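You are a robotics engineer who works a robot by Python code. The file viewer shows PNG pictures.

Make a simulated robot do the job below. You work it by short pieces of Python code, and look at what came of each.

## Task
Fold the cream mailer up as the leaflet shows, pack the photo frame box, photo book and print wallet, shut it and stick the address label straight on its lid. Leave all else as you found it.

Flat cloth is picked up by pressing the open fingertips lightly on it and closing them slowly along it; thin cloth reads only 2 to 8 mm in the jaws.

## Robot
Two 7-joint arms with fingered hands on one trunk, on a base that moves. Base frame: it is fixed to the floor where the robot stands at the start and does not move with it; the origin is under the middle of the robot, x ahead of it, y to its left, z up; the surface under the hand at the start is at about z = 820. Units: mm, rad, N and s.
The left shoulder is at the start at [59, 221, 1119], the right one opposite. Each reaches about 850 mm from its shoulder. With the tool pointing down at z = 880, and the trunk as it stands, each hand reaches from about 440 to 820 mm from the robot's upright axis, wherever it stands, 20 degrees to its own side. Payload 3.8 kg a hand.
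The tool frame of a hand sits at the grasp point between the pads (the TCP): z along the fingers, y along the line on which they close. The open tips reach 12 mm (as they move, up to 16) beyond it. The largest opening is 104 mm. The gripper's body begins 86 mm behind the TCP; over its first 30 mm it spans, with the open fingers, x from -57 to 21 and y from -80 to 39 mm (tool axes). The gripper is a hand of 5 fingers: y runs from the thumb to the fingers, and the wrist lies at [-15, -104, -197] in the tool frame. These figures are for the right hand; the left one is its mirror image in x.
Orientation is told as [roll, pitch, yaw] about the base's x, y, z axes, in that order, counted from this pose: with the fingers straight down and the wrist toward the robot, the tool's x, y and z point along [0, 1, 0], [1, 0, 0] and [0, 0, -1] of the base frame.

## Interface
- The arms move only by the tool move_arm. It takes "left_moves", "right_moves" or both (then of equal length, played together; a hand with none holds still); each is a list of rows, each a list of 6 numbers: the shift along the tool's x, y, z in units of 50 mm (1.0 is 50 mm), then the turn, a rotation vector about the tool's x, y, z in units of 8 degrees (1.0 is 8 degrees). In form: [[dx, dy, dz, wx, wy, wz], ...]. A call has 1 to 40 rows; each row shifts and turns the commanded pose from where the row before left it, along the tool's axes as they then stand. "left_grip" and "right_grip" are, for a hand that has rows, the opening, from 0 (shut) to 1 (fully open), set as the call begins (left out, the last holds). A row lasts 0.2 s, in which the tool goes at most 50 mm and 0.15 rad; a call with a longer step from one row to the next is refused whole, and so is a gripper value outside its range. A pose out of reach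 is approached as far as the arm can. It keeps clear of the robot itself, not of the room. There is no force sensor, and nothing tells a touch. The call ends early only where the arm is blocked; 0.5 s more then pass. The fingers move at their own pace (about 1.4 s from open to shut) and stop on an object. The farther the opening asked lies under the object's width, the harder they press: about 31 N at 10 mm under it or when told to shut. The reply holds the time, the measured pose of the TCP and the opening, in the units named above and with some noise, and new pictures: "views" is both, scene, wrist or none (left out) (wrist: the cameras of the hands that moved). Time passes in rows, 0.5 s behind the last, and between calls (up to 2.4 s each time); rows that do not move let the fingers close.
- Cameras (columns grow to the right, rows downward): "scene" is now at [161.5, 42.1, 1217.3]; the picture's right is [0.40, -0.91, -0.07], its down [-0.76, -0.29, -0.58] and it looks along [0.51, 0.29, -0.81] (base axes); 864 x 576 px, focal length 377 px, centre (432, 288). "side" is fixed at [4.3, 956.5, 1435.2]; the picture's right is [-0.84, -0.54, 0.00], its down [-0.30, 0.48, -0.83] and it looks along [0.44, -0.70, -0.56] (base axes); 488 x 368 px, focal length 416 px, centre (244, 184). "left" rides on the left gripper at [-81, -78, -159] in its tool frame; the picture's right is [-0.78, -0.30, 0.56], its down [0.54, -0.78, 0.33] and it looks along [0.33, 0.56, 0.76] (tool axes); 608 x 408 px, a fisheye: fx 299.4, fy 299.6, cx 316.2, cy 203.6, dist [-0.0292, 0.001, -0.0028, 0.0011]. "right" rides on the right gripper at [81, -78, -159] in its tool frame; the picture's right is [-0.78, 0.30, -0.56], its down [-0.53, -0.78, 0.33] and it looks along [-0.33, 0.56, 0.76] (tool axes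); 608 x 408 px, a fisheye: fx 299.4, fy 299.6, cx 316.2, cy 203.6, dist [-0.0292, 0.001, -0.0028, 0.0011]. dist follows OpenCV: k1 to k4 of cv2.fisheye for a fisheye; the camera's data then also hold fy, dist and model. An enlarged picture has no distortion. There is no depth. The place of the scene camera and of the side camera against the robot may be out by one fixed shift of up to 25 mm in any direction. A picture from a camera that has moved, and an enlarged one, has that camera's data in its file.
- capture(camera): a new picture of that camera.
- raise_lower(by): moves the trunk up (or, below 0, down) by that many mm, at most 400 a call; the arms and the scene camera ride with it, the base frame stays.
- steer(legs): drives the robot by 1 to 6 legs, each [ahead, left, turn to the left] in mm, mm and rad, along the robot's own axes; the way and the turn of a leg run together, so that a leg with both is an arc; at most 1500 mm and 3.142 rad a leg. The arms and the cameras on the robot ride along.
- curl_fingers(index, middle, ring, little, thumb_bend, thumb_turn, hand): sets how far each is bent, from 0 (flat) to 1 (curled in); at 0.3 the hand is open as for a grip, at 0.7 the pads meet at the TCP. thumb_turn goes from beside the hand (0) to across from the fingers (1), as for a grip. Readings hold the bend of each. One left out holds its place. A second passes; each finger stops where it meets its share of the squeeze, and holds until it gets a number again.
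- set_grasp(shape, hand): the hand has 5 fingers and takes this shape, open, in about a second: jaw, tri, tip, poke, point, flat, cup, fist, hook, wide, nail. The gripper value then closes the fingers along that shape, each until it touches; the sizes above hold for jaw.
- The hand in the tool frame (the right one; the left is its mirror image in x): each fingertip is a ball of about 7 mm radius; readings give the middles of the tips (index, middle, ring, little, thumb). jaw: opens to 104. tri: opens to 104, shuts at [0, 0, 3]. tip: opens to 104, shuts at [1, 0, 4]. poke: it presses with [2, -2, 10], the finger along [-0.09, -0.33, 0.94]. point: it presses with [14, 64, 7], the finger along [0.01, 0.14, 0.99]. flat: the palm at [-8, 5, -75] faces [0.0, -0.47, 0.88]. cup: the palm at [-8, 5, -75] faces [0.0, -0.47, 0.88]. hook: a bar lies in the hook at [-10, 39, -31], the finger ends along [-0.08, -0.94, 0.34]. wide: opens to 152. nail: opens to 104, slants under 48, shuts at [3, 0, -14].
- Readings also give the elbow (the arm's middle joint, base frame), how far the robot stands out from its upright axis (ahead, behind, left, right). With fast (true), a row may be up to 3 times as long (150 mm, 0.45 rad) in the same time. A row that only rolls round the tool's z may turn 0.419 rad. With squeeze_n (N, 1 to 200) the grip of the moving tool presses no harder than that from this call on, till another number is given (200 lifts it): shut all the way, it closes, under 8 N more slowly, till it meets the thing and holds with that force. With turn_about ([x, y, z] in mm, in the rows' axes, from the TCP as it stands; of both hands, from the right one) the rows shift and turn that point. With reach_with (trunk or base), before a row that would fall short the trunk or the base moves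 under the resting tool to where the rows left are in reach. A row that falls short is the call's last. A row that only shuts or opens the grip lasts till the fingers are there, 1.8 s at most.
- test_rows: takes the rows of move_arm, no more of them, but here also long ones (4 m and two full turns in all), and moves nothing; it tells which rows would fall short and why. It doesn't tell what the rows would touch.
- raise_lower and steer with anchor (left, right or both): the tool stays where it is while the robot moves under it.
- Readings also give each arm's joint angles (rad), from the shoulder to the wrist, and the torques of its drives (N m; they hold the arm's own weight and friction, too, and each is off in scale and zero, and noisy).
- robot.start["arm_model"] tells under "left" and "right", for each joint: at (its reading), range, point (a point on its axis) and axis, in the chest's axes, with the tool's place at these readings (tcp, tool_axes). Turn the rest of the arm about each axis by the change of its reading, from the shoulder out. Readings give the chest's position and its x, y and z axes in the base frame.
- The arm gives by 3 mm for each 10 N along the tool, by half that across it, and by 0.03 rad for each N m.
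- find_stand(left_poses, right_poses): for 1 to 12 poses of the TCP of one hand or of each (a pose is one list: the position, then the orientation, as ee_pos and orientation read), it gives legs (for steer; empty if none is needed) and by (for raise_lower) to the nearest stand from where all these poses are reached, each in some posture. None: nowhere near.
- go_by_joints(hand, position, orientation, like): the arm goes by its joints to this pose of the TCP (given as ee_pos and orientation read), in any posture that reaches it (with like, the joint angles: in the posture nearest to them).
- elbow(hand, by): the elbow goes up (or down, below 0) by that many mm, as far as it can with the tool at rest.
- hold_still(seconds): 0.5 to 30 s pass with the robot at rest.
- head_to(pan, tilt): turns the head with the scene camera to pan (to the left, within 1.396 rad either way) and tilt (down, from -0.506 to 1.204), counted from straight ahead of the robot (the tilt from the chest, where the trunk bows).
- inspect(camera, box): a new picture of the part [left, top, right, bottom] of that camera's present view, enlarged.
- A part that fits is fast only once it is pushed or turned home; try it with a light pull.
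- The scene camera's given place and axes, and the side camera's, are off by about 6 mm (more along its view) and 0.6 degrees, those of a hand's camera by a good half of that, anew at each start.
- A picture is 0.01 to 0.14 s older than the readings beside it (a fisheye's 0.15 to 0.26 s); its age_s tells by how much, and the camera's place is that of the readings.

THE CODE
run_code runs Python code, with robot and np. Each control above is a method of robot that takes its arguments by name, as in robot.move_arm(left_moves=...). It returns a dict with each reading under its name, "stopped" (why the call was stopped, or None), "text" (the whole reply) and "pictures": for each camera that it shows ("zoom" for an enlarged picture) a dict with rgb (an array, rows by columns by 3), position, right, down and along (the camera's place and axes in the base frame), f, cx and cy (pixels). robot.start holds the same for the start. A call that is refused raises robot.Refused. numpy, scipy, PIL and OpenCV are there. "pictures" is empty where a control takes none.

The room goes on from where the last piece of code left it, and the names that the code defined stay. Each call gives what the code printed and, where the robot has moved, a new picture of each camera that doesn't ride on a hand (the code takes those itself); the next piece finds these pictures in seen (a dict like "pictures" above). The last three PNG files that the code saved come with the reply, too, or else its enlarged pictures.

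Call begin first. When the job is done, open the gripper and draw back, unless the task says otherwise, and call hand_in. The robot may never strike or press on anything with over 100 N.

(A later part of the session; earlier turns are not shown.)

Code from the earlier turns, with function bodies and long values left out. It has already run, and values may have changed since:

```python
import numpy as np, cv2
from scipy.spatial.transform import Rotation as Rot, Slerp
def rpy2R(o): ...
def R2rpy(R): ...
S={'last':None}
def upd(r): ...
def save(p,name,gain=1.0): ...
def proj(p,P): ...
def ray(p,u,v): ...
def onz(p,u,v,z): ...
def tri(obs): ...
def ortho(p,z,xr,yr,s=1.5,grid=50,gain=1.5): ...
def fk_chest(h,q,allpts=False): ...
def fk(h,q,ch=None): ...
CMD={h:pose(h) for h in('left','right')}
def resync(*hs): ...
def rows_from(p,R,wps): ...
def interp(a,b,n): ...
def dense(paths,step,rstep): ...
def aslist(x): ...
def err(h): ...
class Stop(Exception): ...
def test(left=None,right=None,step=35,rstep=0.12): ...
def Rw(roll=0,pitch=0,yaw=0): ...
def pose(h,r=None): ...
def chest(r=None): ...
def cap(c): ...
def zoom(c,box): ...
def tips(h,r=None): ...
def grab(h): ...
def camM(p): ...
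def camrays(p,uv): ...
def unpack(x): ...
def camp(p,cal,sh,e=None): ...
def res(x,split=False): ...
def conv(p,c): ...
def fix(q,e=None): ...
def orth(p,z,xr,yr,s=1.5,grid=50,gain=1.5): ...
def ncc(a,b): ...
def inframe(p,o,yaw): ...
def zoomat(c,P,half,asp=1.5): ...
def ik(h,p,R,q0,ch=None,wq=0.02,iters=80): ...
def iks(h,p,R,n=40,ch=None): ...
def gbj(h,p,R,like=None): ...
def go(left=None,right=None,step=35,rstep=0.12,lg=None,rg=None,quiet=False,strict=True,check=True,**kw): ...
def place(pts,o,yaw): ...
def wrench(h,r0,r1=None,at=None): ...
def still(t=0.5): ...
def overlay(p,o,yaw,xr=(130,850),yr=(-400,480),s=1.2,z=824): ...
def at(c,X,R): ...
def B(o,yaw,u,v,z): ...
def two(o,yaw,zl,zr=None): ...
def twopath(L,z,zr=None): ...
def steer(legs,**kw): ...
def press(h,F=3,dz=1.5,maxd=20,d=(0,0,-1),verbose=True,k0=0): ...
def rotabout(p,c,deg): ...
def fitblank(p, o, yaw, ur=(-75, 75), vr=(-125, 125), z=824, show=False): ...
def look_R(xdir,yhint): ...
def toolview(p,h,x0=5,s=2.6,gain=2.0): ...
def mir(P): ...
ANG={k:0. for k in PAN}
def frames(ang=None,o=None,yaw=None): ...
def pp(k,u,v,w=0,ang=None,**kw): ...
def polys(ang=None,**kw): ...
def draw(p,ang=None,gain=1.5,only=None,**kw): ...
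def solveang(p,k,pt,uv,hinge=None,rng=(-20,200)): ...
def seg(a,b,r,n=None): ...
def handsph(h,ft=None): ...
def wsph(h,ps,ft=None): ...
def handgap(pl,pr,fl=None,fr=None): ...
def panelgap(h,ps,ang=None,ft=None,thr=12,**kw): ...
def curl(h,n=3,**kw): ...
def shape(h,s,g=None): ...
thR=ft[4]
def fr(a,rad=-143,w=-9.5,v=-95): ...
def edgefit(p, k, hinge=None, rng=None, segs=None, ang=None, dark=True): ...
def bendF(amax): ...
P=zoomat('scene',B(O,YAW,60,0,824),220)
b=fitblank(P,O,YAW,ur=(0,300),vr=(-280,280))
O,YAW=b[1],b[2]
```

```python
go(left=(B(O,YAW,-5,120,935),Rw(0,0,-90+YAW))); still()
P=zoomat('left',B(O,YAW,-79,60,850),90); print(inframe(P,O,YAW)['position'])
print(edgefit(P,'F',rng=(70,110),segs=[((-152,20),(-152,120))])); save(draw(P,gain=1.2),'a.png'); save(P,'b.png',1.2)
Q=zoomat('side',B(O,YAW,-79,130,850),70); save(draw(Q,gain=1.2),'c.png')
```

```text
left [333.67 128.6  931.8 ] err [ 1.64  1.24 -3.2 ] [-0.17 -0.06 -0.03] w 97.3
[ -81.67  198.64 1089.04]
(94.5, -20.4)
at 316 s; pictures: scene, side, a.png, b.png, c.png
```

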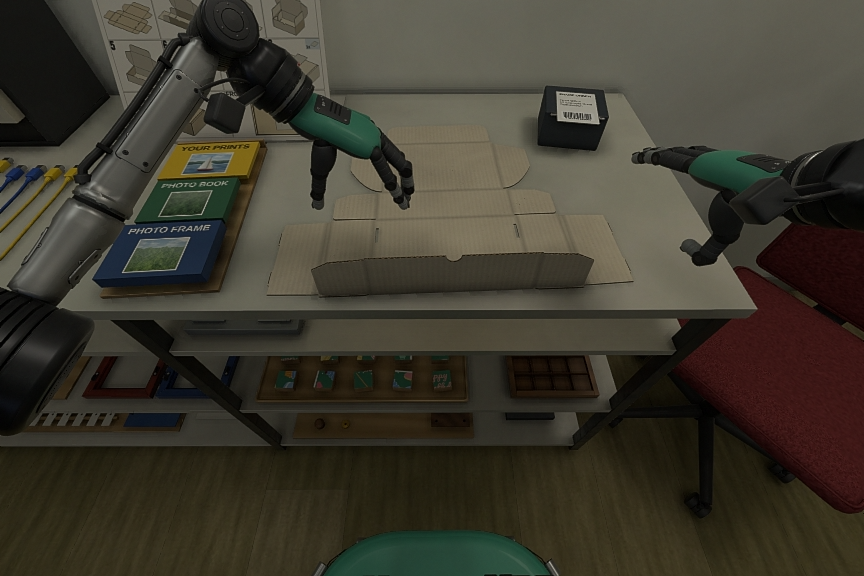

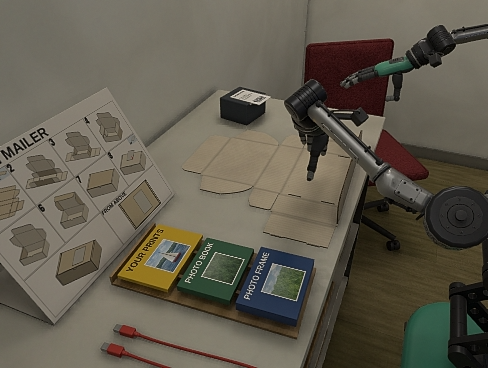

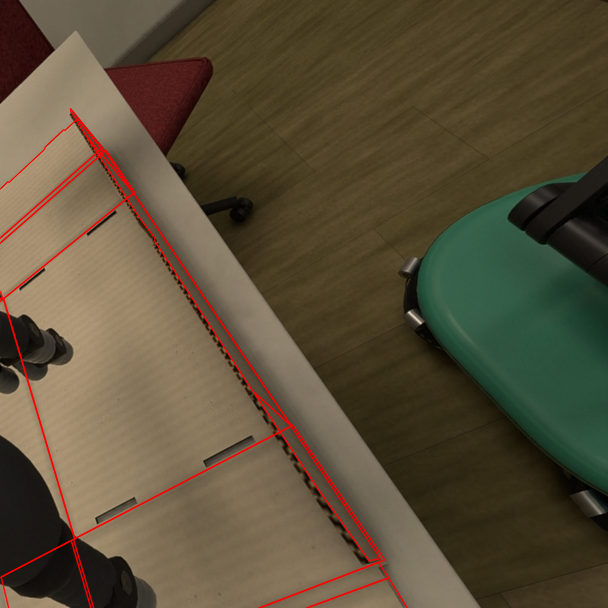

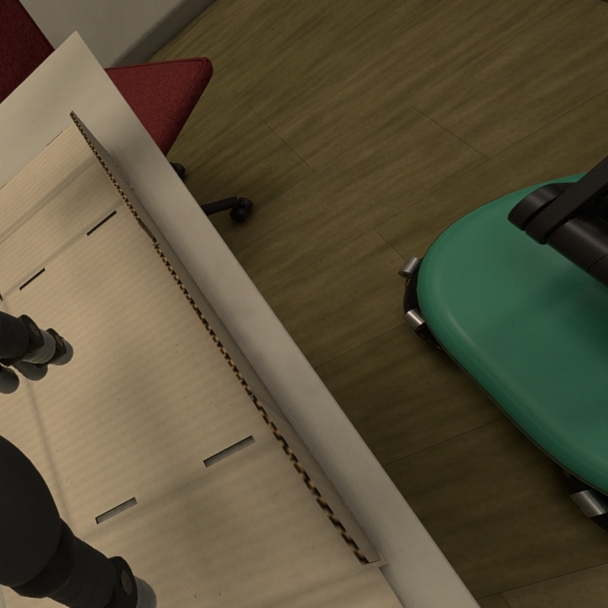

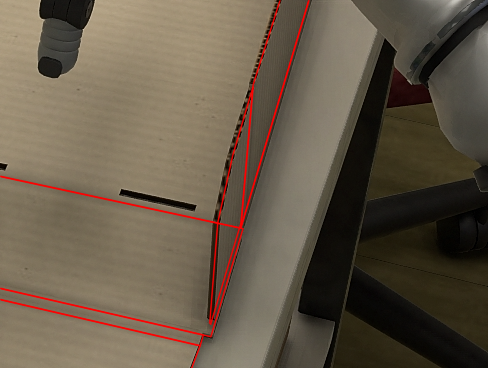

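```python
ANG['F']=94.
go(left=(B(O,YAW,-30,90,960),None))
ftR=shape('right','point'); ptR=ftR[0]
RH=Rw(0,0,55)
go(right=[at(ptR,B(O,YAW,50,-150,960),RH),at(ptR,B(O,YAW,55,-55,900),RH),at(ptR,B(O,YAW,55,-55,838),RH)]); press('right',7,verbose=False,dz=2)
RL=Rw(0,0,-90+YAW); ixL=np.array(S['last']['left_fingertips'][0])
def pushF(a): return at(ixL,pp('F',-135,15,9,{'F':a}),RL)
print(handgap(pushF(100),CMD['right']),handgap(pushF(60),CMD['right']),panelgap('left',pushF(100),{'F':94}))
go(left=[(pushF(103)[0]+[0,0,60],RL),pushF(103)])
def measF(): 
    P=zoomat('scene',B(O,YAW,-60,0,850),130); return edgefit(P,'F',rng=(45,110),segs=[((-152,130),(-149,160)),((-152,-20),(-152,-120))]),P
for amin in(80,65):
    go(left=[pushF(a) for a in range(100,amin-1,-5)],step=10); a1,P=measF(); save(draw(P,{'F':a1[0]}),'b.png')
    go(left=[pushF(a) for a in range(amin+5,106,5)],step=10); a2,P=measF(); print(amin,a1,a2); save(draw(P,{'F':a2[0]}),'a.png')
    if a2[0]<90: break
```

```text
left [311.38  96.31 955.4 ] err [ 3.18 -0.11 -4.6 ] [-0.17 -0.06 -0.09] w 97.3
right point [0.28, 1.0, 1.0, 1.0, 0.99, 0.87] [[13.2, 62.8, 0.0], [-9.0, -8.1, -57.9], [-24.9, -10.3, -61.9], [-37.7, -9.9, -65.9], [16.8, 30.9, -27.5]]
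right [ 376.83 -102.84  836.9 ] err [ 3.34  1.39 -1.1 ] [-0.02 -0.13  0.12] w 0.1
87.99180429308245 113.90751846719519 {'F': (3.4, [-7, 57, -19]), 'eFL': (4.7, [-4, -56, -18])}
left [289.78  79.82 874.3 ] err [ 2.32  1.81 -3.94] [-0.23 -0.07  0.02] w 97.3
left [267.23  76.7  880.7 ] err [ 1.98 -0.46 -1.71] [-0.17 -0.18  0.02] w 97.3
left [291.54  77.09 874.6 ] err [ 2.27 -1.   -2.86] [-0.17 -0.01 -0.09] w 96.4
80 (82.5, -19.6) (82.5, -16.3)
at 337 s; pictures: scene, side, b.png, a.png
```

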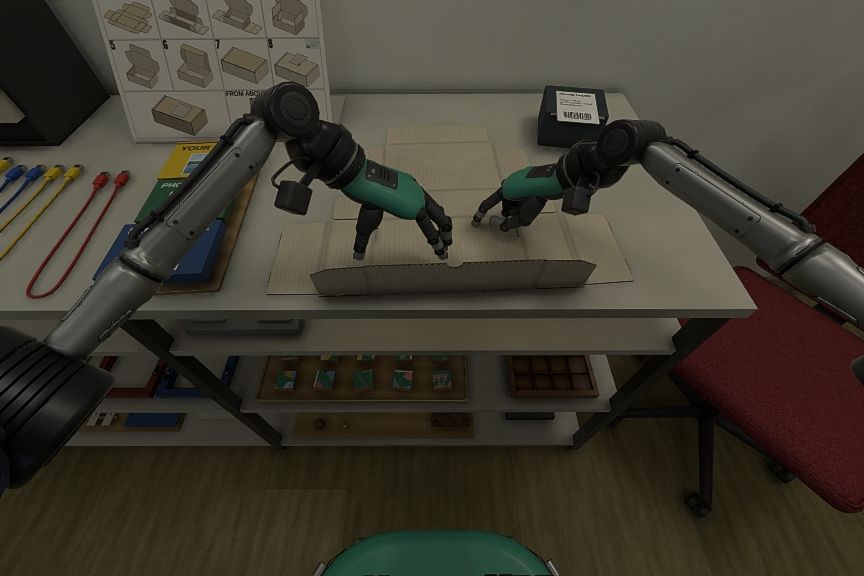

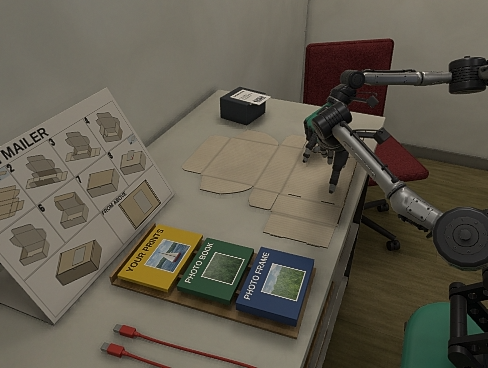

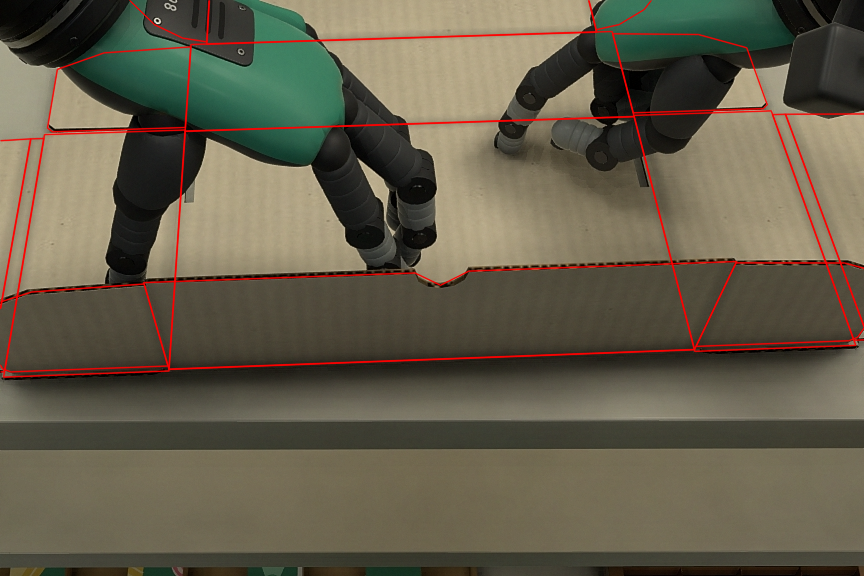

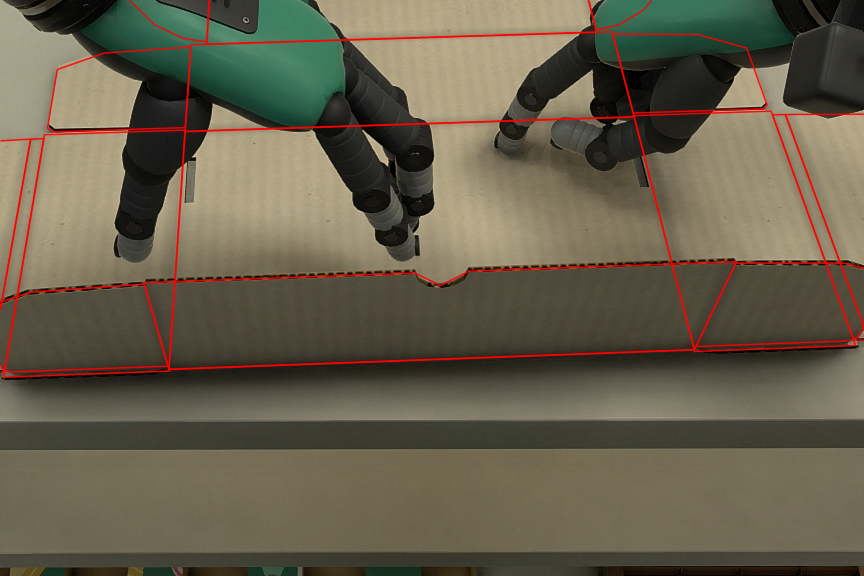

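```python
ANG['F']=82.5
go(right=(CMD['right'][0]+[0,0,110],None),left=(CMD['left'][0]+[20,0,70],None))
go(right=((330,-250,980),Rw(0,0,60)))
def moveb(dx,dy=0):
    return steer([[dx,dy,0]],anchor='both')
steer([[110,0,0]],anchor='both')
ftR=shape('right','nail',0.45); ftR=curl('right',index=0,middle=0,ring=0,little=0); thR=ftR[4]
go(left=[(B(O,YAW,5,5,930),Rw(0,0,-90+YAW)),(B(O,YAW,5,5,840),Rw(0,0,-90+YAW))]); press('left',12,verbose=False,dz=2)
RS=Rw(0,-8,90+YAW)
def lidpose(b,l,w=0,v=-176,dw=0,u=240):
    an={'B':b,'lid':l,'wR':w}; T=frames(an); Rl=T['lid'][0]@T['base'][0].T
    return at(thR,pp('wR',u,v,dw,an),Rl@RS)
ps=at(thR,B(O,YAW,240,-195,835),RS); print(panelgap('right',ps),handgap(CMD['left'],ps))
print(test(right=[ps]+[lidpose(b,b*0.3,20,-165,-9) for b in(10,30,45,60)]))
for b in(10,30,45,60): ps_=lidpose(b,b*0.3,20,-165,-9); print(b,ps_[0],handgap(CMD['left'],ps_),panelgap('right',ps_,{'B':b,'lid':b*.3,'wR':20}),panelgap('left',CMD['left'],{'B':b,'lid':b*.3,'wR':20}))
```

```text
left [310.73  77.75 944.6 ] err [ 1.45 -0.33 -2.86] [-0.11 -0.   -0.09] w 96.4
right [ 376.31 -101.73  930.5 ] err [ 2.82  2.49 -1.5 ] [-0.11 -0.06  0.18] w 0.0
right [ 332.1  -248.16  980.4 ] err [2.1  1.84 0.4 ] [ 0.16 -0.29 -0.01] w 0.0
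base [-114.04   29.01] 0.11459155902616315 None
right nail [0.61, 0.93, 0.95, 0.96, 0.39, 1.0] [[1.2, 30.3, -14.0], [-9.5, -3.7, -47.1], [-24.9, -7.1, -55.8], [-36.5, -7.0, -61.3], [0.3, -30.8, -15.0]]
right [0.01, 0.06, 0.1, 0.11, 0.39, 1.0] [[12.6, 95.8, -25.5], [-11.2, 97.8, -13.6], [-31.1, 85.8, -15.9], [-52.0, 69.4, -32.1], [0.3, -30.8, -15.0]]
left [345.84  11.56 839.3 ] err [-0.6  -1.27 -0.7 ] [-0.28 -0.07 -0.03] w 96.4
{'table': 5.8} 166.49261029274254
right hand would fall short: row 1, 2 (row 1: the arm is stretched; short by 73.0 mm and 0.14 rad; another posture of the arm reaches the last pose; with reach_with the robot looks for a place from which the rows are in reach)
right fingertips at the last pose, as now bent (base frame): [[437.0, 45.0, 969.0], [443.0, 57.0, 991.0], [446.0, 49.0, 1012.0], [447.0, 24.0, 1035.0], [491.0, -71.0, 974.0]]
10 [ 583.66 -115.45  854.22] 148.87826499832545 {'wR': (-2.5, [3, -37, -20])} {'base': (-9.3, [0, -60, 2]), 'table': -7.9}
30 [ 557.87 -116.44  914.  ] 110.76482999222702 {'wR': (-2.5, [3, -37, -20])} {'base': (-9.3, [0, -60, 2]), 'table': -7.9}
45 [ 523.92 -117.75  949.08] 81.22365965449679 {'wR': (-2.5, [3, -37, -20])} {'base': (-9.3, [0, -60, 2]), 'table': -7.9}
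60 [ 481.06 -119.4   972.02] 54.30332627544655 {'wR': (-2.5, [3, -37, -20])} {'base': (-9.3, [0, -60, 2]), 'table': -7.9}
at 362 s; pictures: scene, side
```

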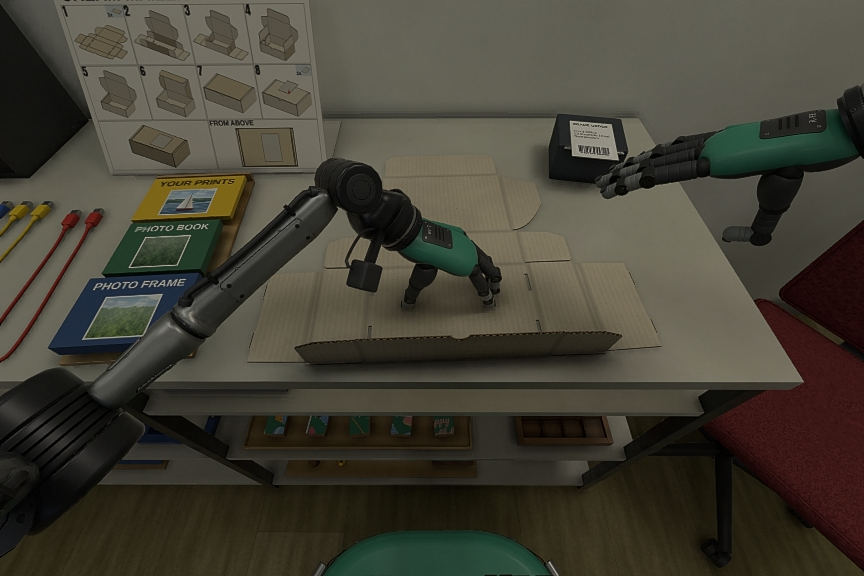

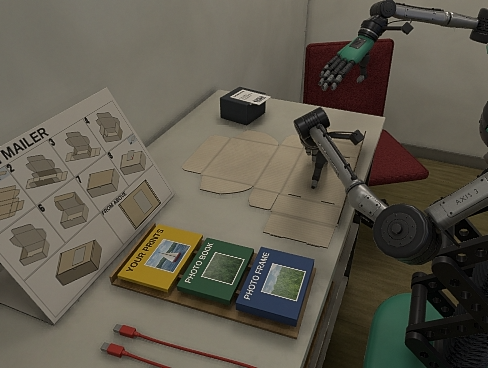

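```python
ftR=curl('right',index=0,middle=0,ring=0,little=0); thR=ftR[4]
RS=Rw(0,-8,56+YAW); dS=np.array([0.566,0.824])
def lidpose(b,l,w=0,adv=0,dw=0):
    an={'B':b,'lid':l,'wR':w}; T=frames(an); Rl=T['lid'][0]@T['base'][0].T; u,v=np.array([197,-162])+dS*adv
    return at(thR,pp('wR',u,v,dw,an),Rl@RS)
ps=lidpose(0,0,0,-20,14); print(panelgap('right',ps),handgap(CMD['left'],ps))
print(test(right=[ps,lidpose(0,0,0,10,4)]+[lidpose(b,b*0.3,20,12,-9) for b in(10,30,45,60)]))
for b in(10,30,45,60): ps_=lidpose(b,b*0.3,20,12,-9); print(b,ps_[0],handgap(CMD['left'],ps_),panelgap('right',ps_,{'B':b,'lid':b*.3,'wR':20}))
go(right=[(ps[0]+[-30,-20,90],RS),ps],step=25)
press('right',1.5,dz=1,k0=4)
save(zoomat('right',tips('right')[4],45),'a.png',1.5); save(zoomat('scene',tips('right')[4],50),'b.png',1.5);save(zoomat('side',tips('right')[4],50),'c.png',1.3)
```

```text
right [0.01, 0.0, 0.0, 0.01, 0.39, 1.0] [[12.6, 95.8, -25.5], [-10.6, 106.7, -18.8], [-32.1, 98.1, -23.7], [-53.3, 74.6, -35.8], [0.3, -30.8, -15.0]]
{'table': 7.3} 150.38520874358647
every row is in reach
right fingertips at the last pose, as now bent (base frame): [[449.0, 45.0, 1003.0], [459.0, 43.0, 1027.0], [462.0, 24.0, 1040.0], [461.0, -9.0, 1045.0], [485.0, -59.0, 938.0]]
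10 [ 566.84 -109.72  845.86] 119.86846728546132 {'wR': (-3.7, [6, -44, -25])}
30 [ 546.4  -110.51  899.22] 96.99527639889612 {'wR': (-3.7, [6, -44, -25])}
45 [ 518.01 -111.6   931.4 ] 87.87486160601648 {'wR': (-3.7, [6, -44, -25])}
60 [ 481.37 -113.01  953.46] 76.29618491334392 {'eFR': (7.6, [81, -86, -170]), 'wR': (-3.7, [6, -44, -25]), 'oR': (6.8, [81, -86, -170]), 'table': 10.1}
right [ 549.65 -138.18  827.9 ] err [-1.81 -2.14  1.97] [-0.09 -0.08  0.34] w 112.8
right 1 tip [ 533.82 -165.5   837.59] F [-0.17  0.09  0.18]
right 2 tip [ 533.58 -164.44  834.39] F [-0.99 -0.7   1.09]
right 3 tip [ 534.32 -164.26  835.69] F [-0.87 -0.54  0.93]
right 4 tip [ 534.37 -164.57  834.89] F [-0.71 -0.19 -0.1 ]
right 5 tip [ 534.72 -163.72  833.49] F [-0.2  -0.34  0.35]
right 6 tip [ 535.39 -165.15  831.99] F [-0.75 -0.34  0.43]
right 7 tip [ 536.69 -165.27  832.09] F [-0.52 -0.72  0.48]
right 8 tip [ 535.18 -164.61  829.99] F [-0.53 -0.58  0.39]
right 9 tip [ 535.42 -164.35  829.59] F [-0.46 -0.3   0.36]
right 10 tip [ 534.41 -164.83  827.95] F [-0.17 -0.73  3.26]
at 378 s; pictures: scene, side, a.png, b.png, c.png
```

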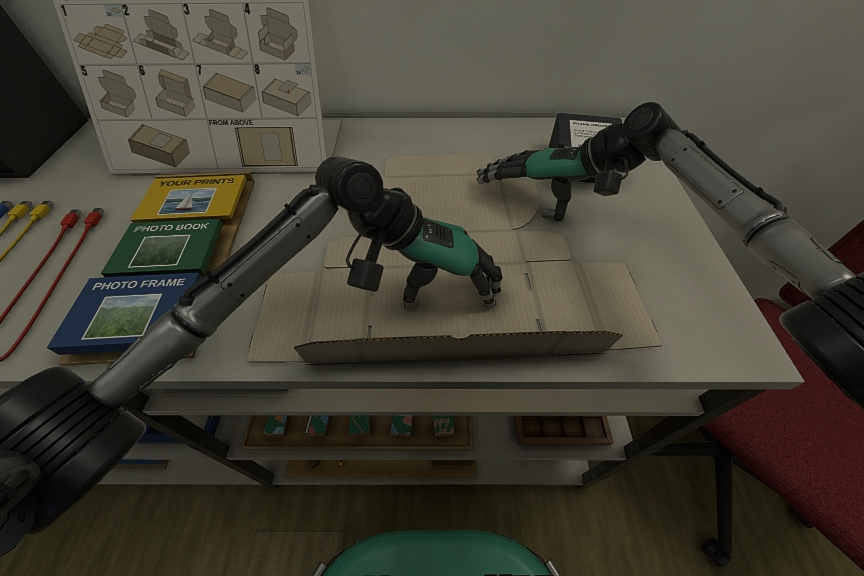

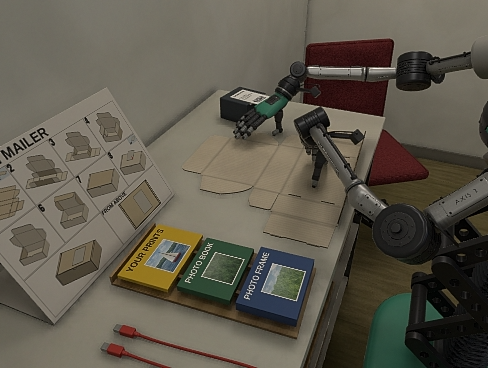

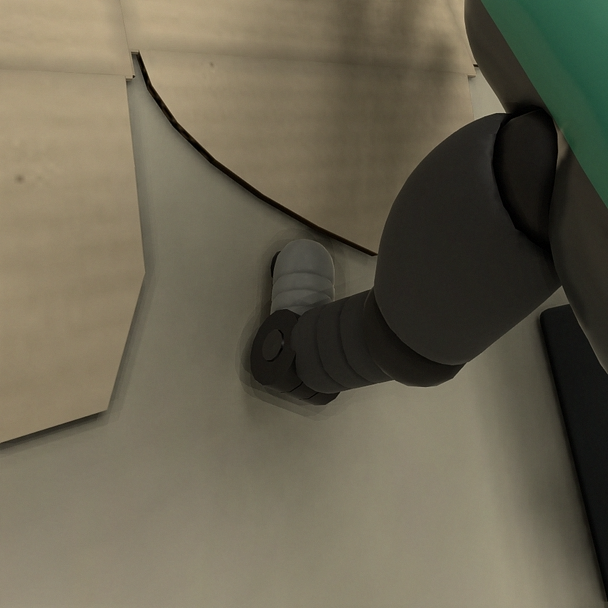

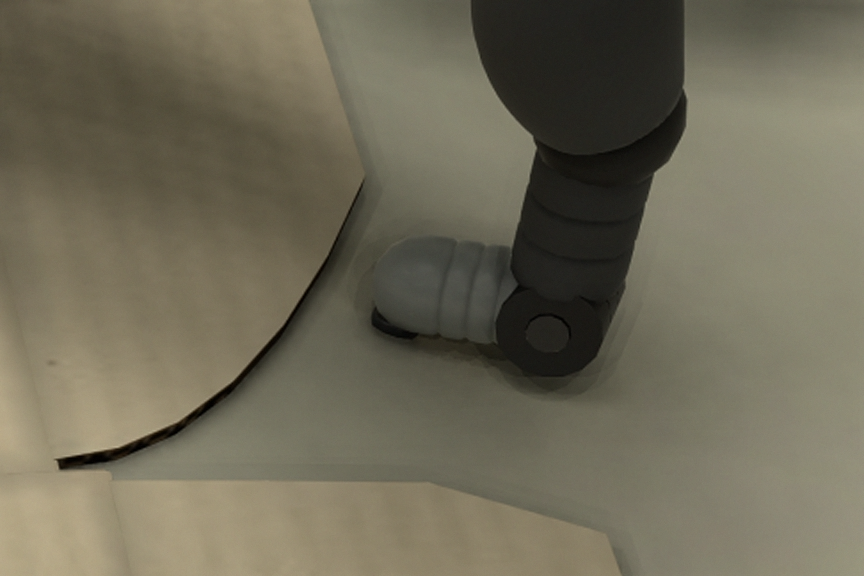

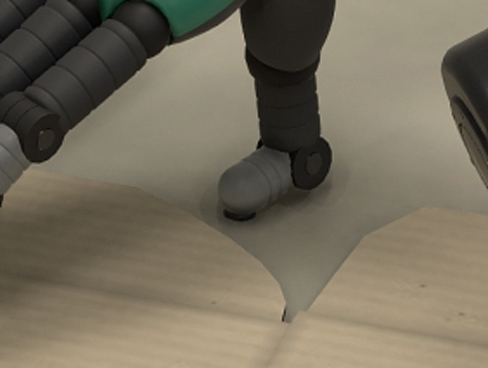

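```python
p0,R_=CMD['right']; dW=np.append(place(dS,(0,0),YAW),0); r0=still(); ims=[]
for adv in(8,12,14,16,18,20,23):
    go(right=(p0+dW*adv+[0,0,0.3],R_),step=4,quiet=True); f=wrench('right',r0); print(adv,tips('right')[4],round(f@dW,1),f,S['last']['right_fingertips'][4])
    if adv in(14,18,23): ims.append(cv2.resize(zoomat('scene',tips('right')[4],30)['rgb'],(600,400)))
    if f@dW<-7: break
ims.append(cv2.resize(zoomat('scene',tips('right')[4],60)['rgb'],(600,400)))
save(np.hstack(ims[:2]),'a.png',1.5); save(np.hstack(ims[-2:]),'b.png',1.5)
```

```text
8 [ 537.32 -156.43  827.46] -0.7 [-0.83 -0.29  0.78] [1.4, -30.8, -14.3]
12 [ 539.31 -154.58  829.35] -2.6 [-1.8  -1.9   0.04] [1.3, -31.3, -14.9]
14 [ 539.61 -152.02  828.39] -4.4 [-2.83 -3.47  1.68] [1.4, -31.8, -14.1]
16 [ 540.57 -151.17  827.09] -4.3 [-2.87 -3.3   1.1 ] [1.4, -31.8, -14.1]
18 [ 542.42 -149.65  827.59] -5.2 [-3.29 -4.11  1.7 ] [1.4, -31.8, -14.1]
20 [ 543.16 -147.68  828.94] -3.9 [-2.64 -2.93 -0.3 ] [2.6, -31.8, -14.6]
23 [ 545.25 -144.39  829.04] -4.8 [-2.92 -3.79  1.28] [2.6, -31.8, -14.6]
at 387 s; pictures: scene, side, a.png, b.png
```

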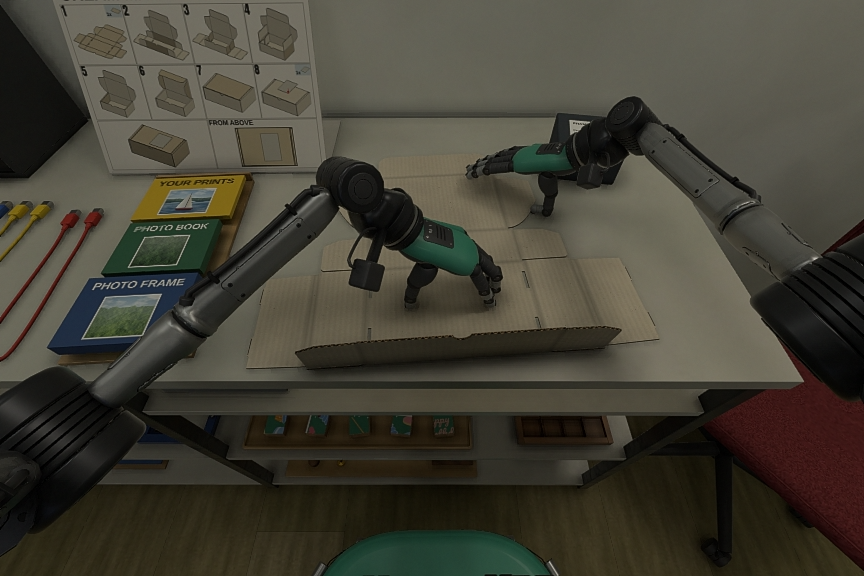

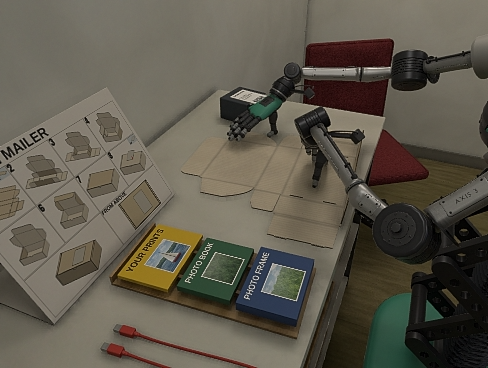

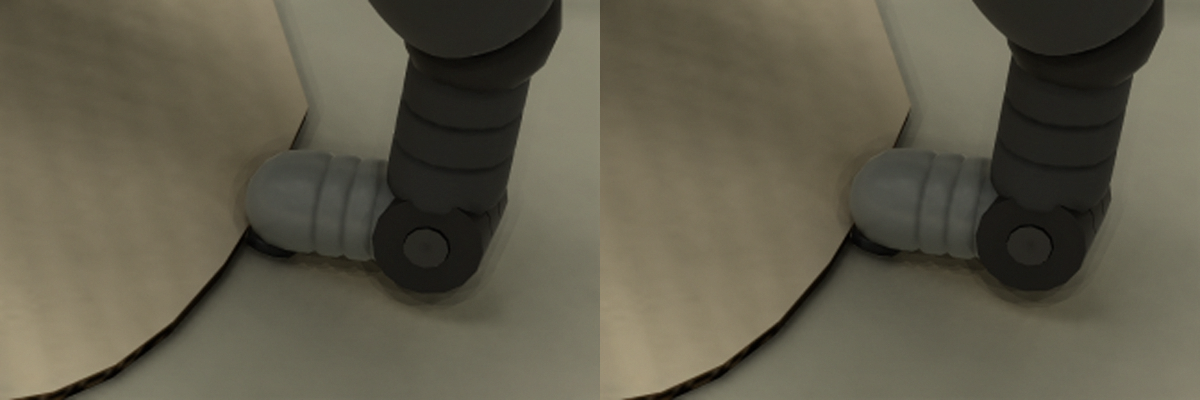

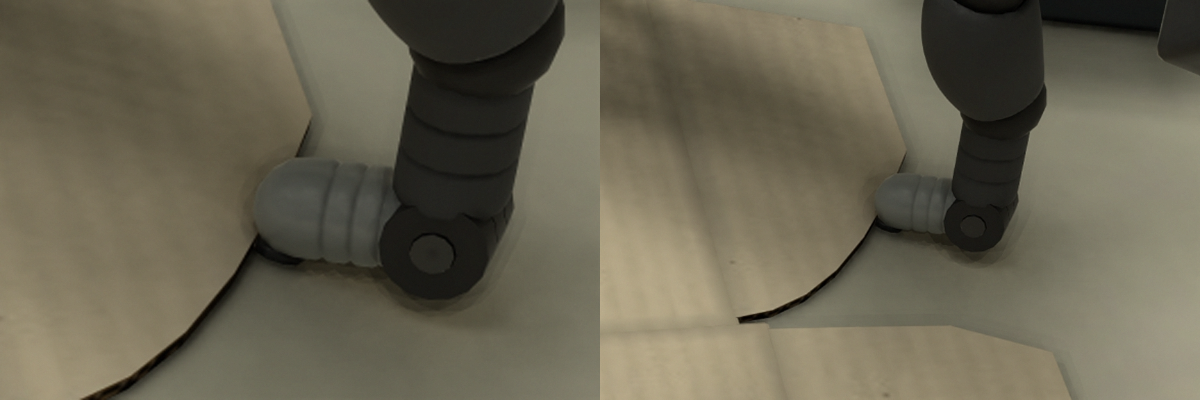

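```python
p1=CMD['right'][0].copy(); ims=[]
for up,adv in[(3,1),(6,2),(10,3),(15,5)]:
    go(right=(p1+dW*adv+[0,0,up],R_),step=3,quiet=True); f=wrench('right',r0); print(up,tips('right')[4],f)
    ims.append(cv2.resize(zoomat('scene',tips('right')[4],45)['rgb'],(600,400)))
save(np.hstack(ims[:2]),'a.png',1.5); save(np.hstack(ims[-2:]),'b.png',1.5); save(zoomat('side',tips('right')[4],60),'c.png',1.3)
```

```text
3 [ 545.78 -144.31  829.32] [-1.56 -3.97 -1.85]
6 [ 546.   -143.2   830.52] [-0.74 -1.68 -3.04]
10 [ 546.46 -142.98  836.52] [-1.59 -2.56 -3.17]
15 [ 548.33 -138.65  840.97] [-0.29  0.24 -2.18]
at 395 s; pictures: scene, side, a.png, b.png, c.png
```

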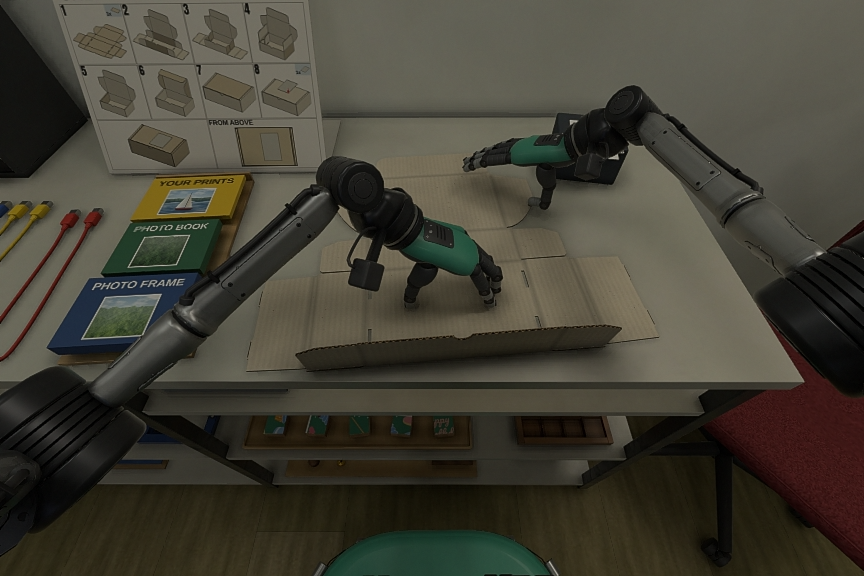

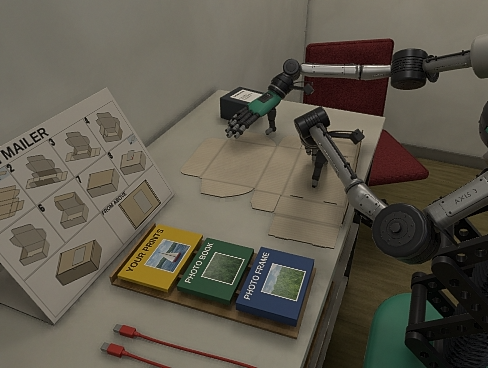

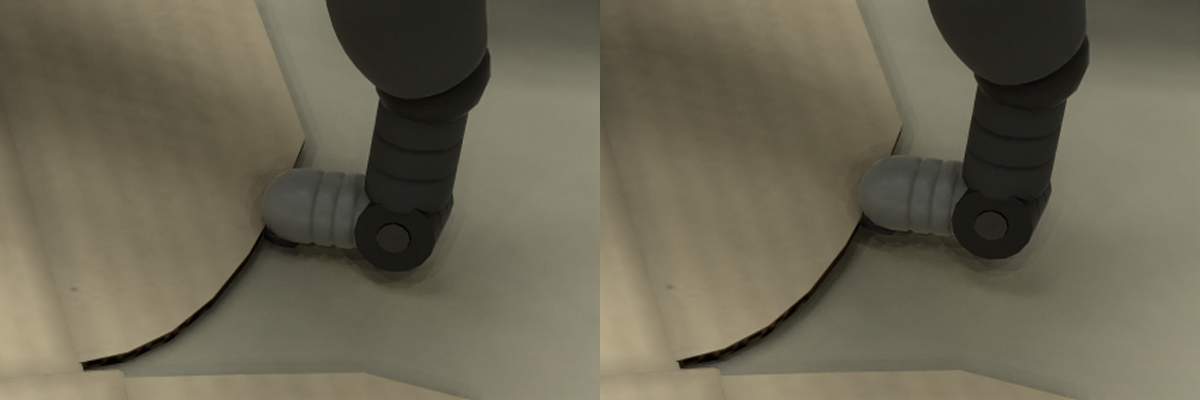

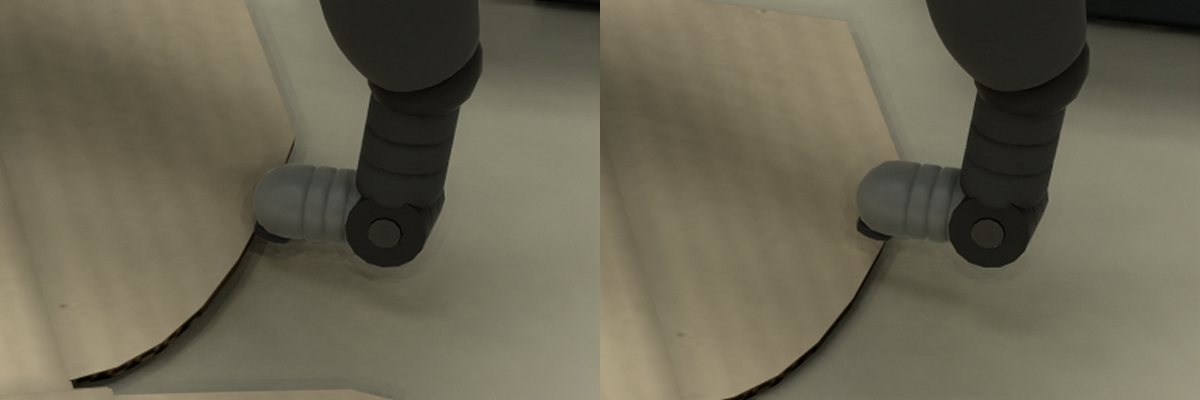

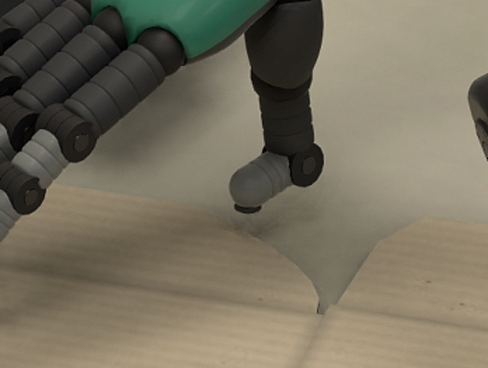

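```python
go(right=[(CMD['right'][0]+[-15,-25,40],None),((400,-280,950),Rw(0,-8,80))])
def refit(ur=(-30,75),vr=(-280,-100),half=230,c=(60,0)):
    global O,YAW
    P=zoomat('scene',B(O,YAW,*c,824),half); b=fitblank(P,O,YAW,ur=ur,vr=vr); print('fit',b)
    if b[0]>0.5: O,YAW=b[1],b[2]
    return P
P=refit(ur=(-20,140),vr=(-280,-90)); save(draw(P),'a.png')
RS=Rw(0,-8,88+YAW)
ps=at(thR,B(O,YAW,110,-213,835),RS); print(handgap(CMD['left'],ps),handgap(CMD['left'],at(thR,B(O,YAW,110,-180,828),RS)))
go(right=[(ps[0]+[0,-10,50],RS),ps],step=25)
press('right',1.5,dz=1,k0=4,verbose=False); print(tips('right')[4])
save(draw(zoomat('scene',tips('right')[4],60)),'b.png')
```

```text
right [ 400.35 -280.88  951.8 ] err [ 0.35 -0.88  1.8 ] [-0.15 -0.32  0.17] w 112.6
fit (0.9231671690940857, array([340.59,   8.05]), np.float64(5.2))
54.32421749644409 40.691726527995634
right [ 467.86 -160.67  824.2 ] err [-0.06  0.88 -0.23] [ 0.26 -0.21 -0.01] w 112.6
[ 469.24 -194.69  829.2 ]
at 410 s; pictures: scene, side, a.png, b.png
```

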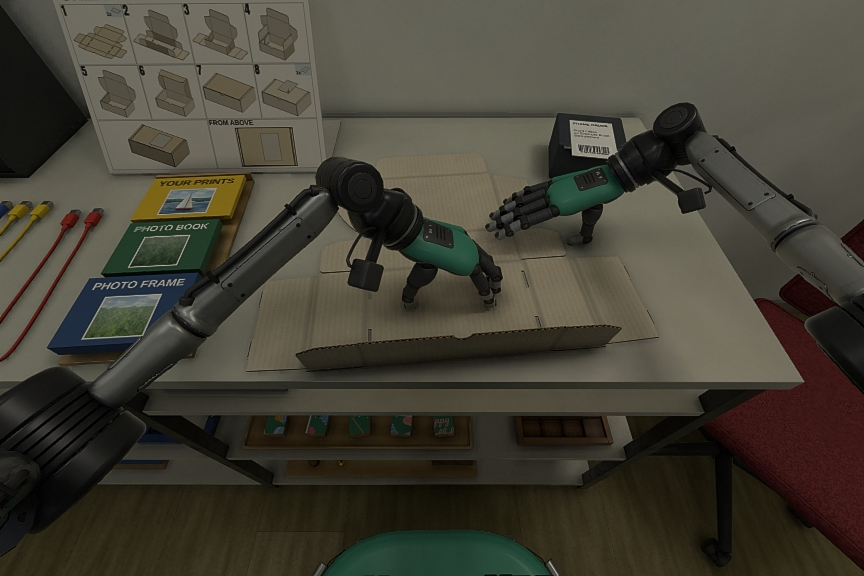

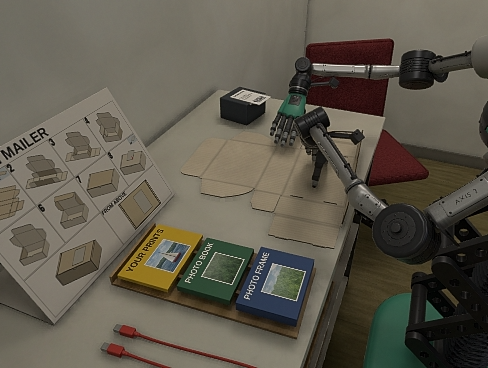

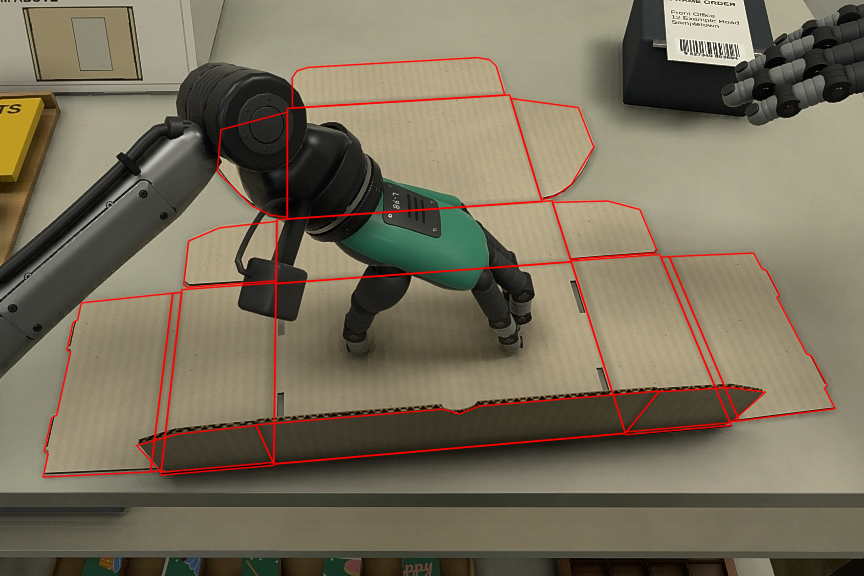

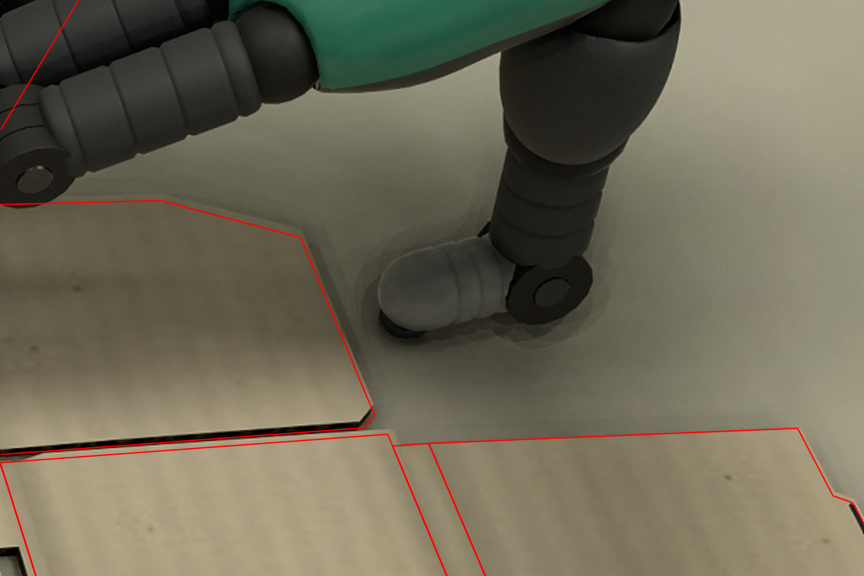

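```python
dV=np.append(place((0,1),(0,0),YAW),0)
go(right=(CMD['right'][0]+dV*8+[0,0,0.5],None),step=4,quiet=True)
press('right',4,dz=1,d=dV,k0=4,maxd=10)
p1=CMD['right'][0].copy(); ims=[]
for aa in([2,4,6,8,10],[13,16,19,22,25]):
    go(right=[(p1+dV*(75*(1-np.cos(np.radians(a)))+a*0.06)+[0,0,75*np.sin(np.radians(a))],RS) for a in aa],step=4,quiet=True)
    ims.append(cv2.resize(zoomat('scene',tips('right')[4]+dV*20,55)['rgb'],(600,400)))
save(np.hstack(ims[:2]),'a.png',1.5)
```

```text
right 1 tip [ 467.78 -184.71  827.6 ] F [ 0.22  0.74 -0.25]
right 2 tip [ 469.1  -185.44  828.1 ] F [-0.44 -0.17 -1.33]
right 3 tip [ 469.02 -185.32  828.1 ] F [-0.08 -0.42 -1.02]
right 4 tip [ 470.15 -184.73  826.57] F [-0.7  -1.83  0.84]
right 5 tip [ 468.   -183.63  828.54] F [ 0.67 -2.34 -1.53]
right 6 tip [ 467.76 -183.21  828.71] F [ 1.15 -4.1   0.68]
at 421 s; pictures: scene, side, a.png
```

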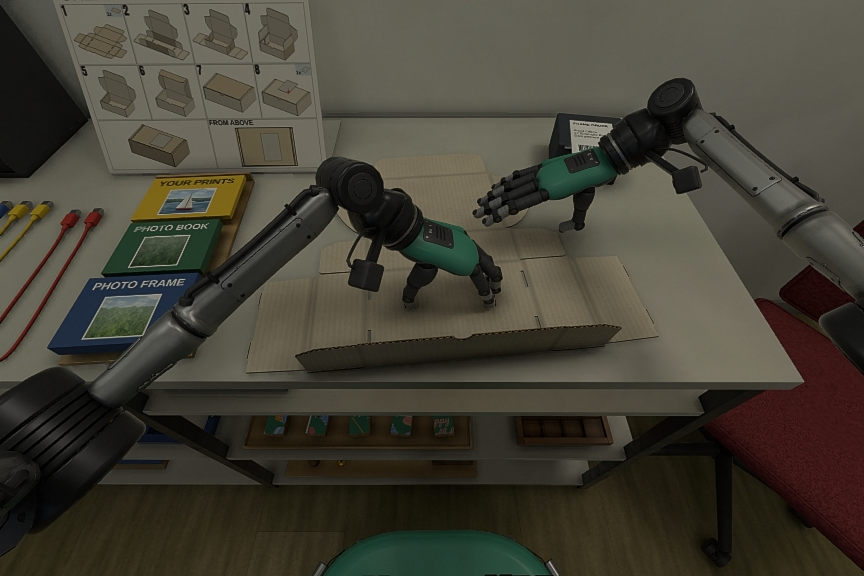

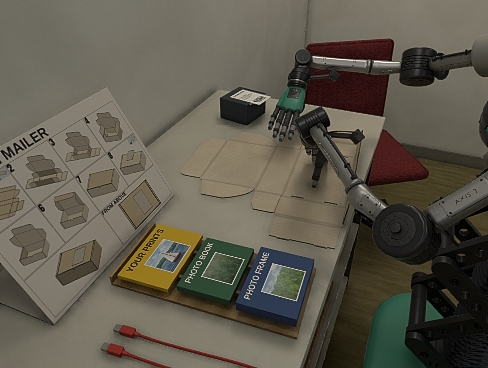

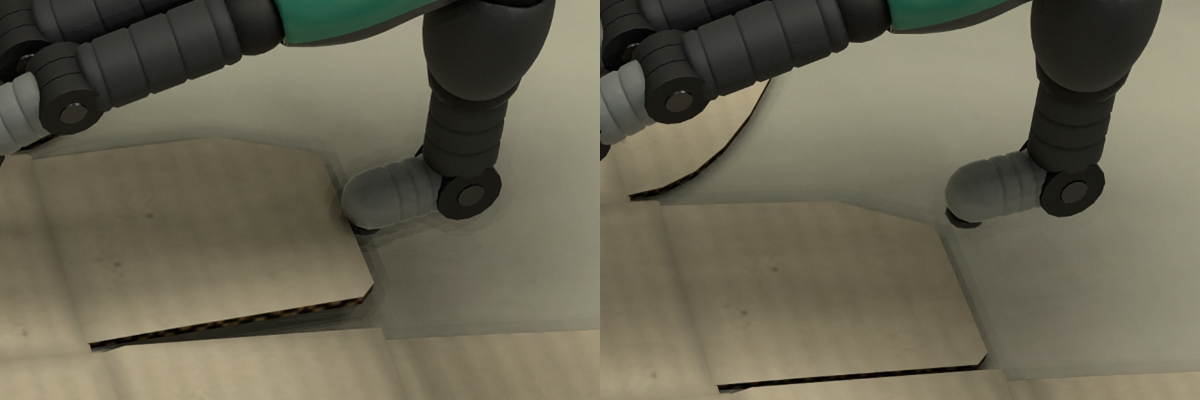

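```python
go(right=((380,-280,980),Rw(0,0,70)))
ftR=shape('right','flat'); ftR=curl('right',index=0.03,middle=0.03,ring=0.03,little=0.0,thumb_bend=0.0,thumb_turn=0.0)
# dispenser and label by triangulation
Pd=zoomat('scene',(680,-250,860),110); Pd2=zoomat('side',(680,-250,860),100)
save(Pd,'a.png',2); save(Pd2,'b.png',1.6)
eH=np.array([0,0.758,0.652]); nH=np.array([0,-0.652,0.758]); xH=np.array([1.,0,0]); HB=np.stack([xH,eH,nH],1)
def palmR(a,tilt,gam,yaw):
    a=np.radians(a); r=np.array([np.cos(a),0,np.sin(a)]); m=np.array([-np.sin(a),0,np.cos(a)]); v=np.array([0,1.,0])
    M=np.stack([r,v,m],1)@Rot.from_euler('z',gam,degrees=True).as_matrix()@Rot.from_euler('x',tilt,degrees=True).as_matrix()
    return Rot.from_euler('z',yaw,degrees=True).as_matrix()@M@HB.T
mdR=ftR[1]
def backpose(a,o=None,yaw=None,v=-98,rad=None,w=-9):
    o=O if o is None else o; yaw=YAW if yaw is None else yaw
    tilt=np.interp(a,[10,20,50,90,130],[-8,0,12,14,14]); gam=np.interp(a,[10,30,60,90,130],[0,5,15,22,30]); rad=rad or np.interp(a,[10,60,130],[62,60,62])
    return at(mdR,pp('B',79+rad,v,w,{'B':a},o=o,yaw=yaw),palmR(a,tilt,gam,yaw))
DISP=(np.array([682,-253.]),-10.5,np.array([58,58]),885)
def dispgap(h,ps,ft=None):
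    c,rad=wsph(h,ps,ft); l=place(c[:,:2]-DISP[0],(0,0),-DISP[1]); d=np.maximum(np.abs(l+[15,0])-DISP[2]-[15,0],0); return (np.sqrt((d**2).sum(1)+np.maximum(c[:,2]-DISP[3],0)**2)-rad).min()
ot,yt=np.array([318,40.]),0
for a in(14,20,35,50,70,90,110,130):
    ps=backpose(a,ot,yt); s=iks('right',*ps,n=25); s=[x for x in s if x[2][2]>880]
    print(a,ps[0],'wrist',ps[0]+ps[1]@[-15,-104,-197],'disp',round(dispgap('right',ps)),panelgap('right',ps,{'B':a},o=ot,yaw=yt,thr=6))
    for x in s[:3]: print('     ',round(x[0],2),x[1],x[2])
```

```text
right [ 380.2  -277.12  981.5 ] err [0.2  2.88 1.5 ] [ 0.23 -0.21 -0.04] w 112.7
right flat [0.01, 0.0, 0.0, 0.0, 0.7, 0.0] [[12.6, 95.8, -25.5], [-11.4, 105.8, -20.0], [-32.1, 98.1, -23.7], [-54.7, 76.1, -35.9], [39.9, 56.1, -46.5]]
right [0.03, 0.03, 0.03, 0.0, 0.0, 0.0] [[11.4, 93.2, -20.1], [-11.1, 103.3, -14.3], [-31.9, 94.6, -21.3], [-54.7, 76.1, -35.9], [106.9, -46.3, -90.3]]
14 [ 450.76 -119.99  912.88] wrist [ 455.27 -333.59  848.16] disp 9 {'B': (-2.0, [-32, 88, -27]), 'lid': (-3.1, [11, 93, -20]), 'eBR': (-10.2, [-50, 48, -58]), 'wR': (-2.3, [11, 93, -20]), 'table': -8.5}
20 [ 444.47 -126.43  913.41] wrist [ 466.76 -334.16  834.77] disp 3 {'B': (-0.4, [-32, 95, -21]), 'lid': (-2.2, [11, 93, -20]), 'eBR': (-5.2, [-48, 30, -73]), 'wR': (-1.3, [11, 93, -20]), 'table': -21.9}
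35 [ 428.   -132.97  919.34] wrist [ 493.51 -330.99  839.8 ] disp -1 {'B': (-0.0, [-11, 103, -14]), 'lid': (-1.0, [11, 93, -20]), 'eBR': (1.8, [-32, 88, -27]), 'wR': (0.5, [11, 93, -20]), 'table': -16.9}
50 [ 412.99 -137.75  924.22] wrist [ 521.79 -322.75  862.8 ] disp 29 {'B': (-0.0, [-11, 103, -14]), 'lid': (0.2, [11, 93, -20]), 'eBR': (3.8, [-32, 88, -27]), 'wR': (2.7, [11, 93, -20]), 'table': 3.6}
70 [ 381.33 -135.64  930.52] wrist [ 513.6  -315.4   925.36] disp 49 {'B': (-0.0, [-11, 103, -14]), 'lid': (0.4, [11, 93, -20]), 'eBR': (3.8, [-32, 95, -21]), 'wR': (4.5, [11, 93, -20])}
90 [ 346.82 -133.44  925.81] wrist [ 476.06 -307.24  979.85] disp 109 {'B': (0.0, [-11, 103, -14]), 'lid': (0.6, [11, 93, -20]), 'eBR': (3.4, [-32, 95, -21]), 'wR': (5.9, [-11, 90, -26])}
      0.02 [ 0.96  0.45 -0.49  0.87  1.84 -1.99  0.02] [ 147.43 -305.51 1002.06]
      0.02 [ 1.75  0.49 -2.55  0.87  0.26  1.67  2.6 ] [ 197.05 -313.61 1154.97]
110 [ 312.55 -130.29  907.8 ] wrist [ 411.41 -299.91 1014.06] disp 180 {'B': (-0.0, [-11, 103, -14]), 'lid': (0.6, [11, 93, -20]), 'eBR': (3.1, [-32, 95, -21]), 'wR': (5.2, [-11, 90, -26])}
      0.12 [ 1.95 -0.28  2.45  1.39 -1.69 -1.84 -1.38] [ 211.96 -130.06 1213.76]
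      0.04 [ 1.99 -0.23  2.52  1.38  1.38  1.78  1.77] [ 212.42 -142.02 1223.68]
      0.02 [-1.13  2.43  0.57  1.38  0.06  1.21  2.4 ] [ 157.54 -371.35 1211.94]
130 [ 284.94 -126.79  877.98] wrist [ 333.99 -291.39 1020.59] disp 225 {'B': (0.0, [-11, 103, -14]), 'lid': (0.6, [11, 93, -20]), 'eBR': (2.8, [-32, 95, -21]), 'wR': (4.7, [-11, 90, -26])}
      0.21 [-0.94  2.26  0.45  1.77 -0.04  0.77  2.18] [ 113.46 -410.12 1235.21]
      0.11 [-0.84  2.45  0.23  1.77  0.32  0.79  1.92] [ 135.09 -372.95 1270.7 ]
      0.09 [ 0.37  0.29  0.08  1.77  1.26 -1.92 -0.23] [  27.73 -277.23  899.96]
at 431 s; pictures: scene, side, a.png, b.png
```

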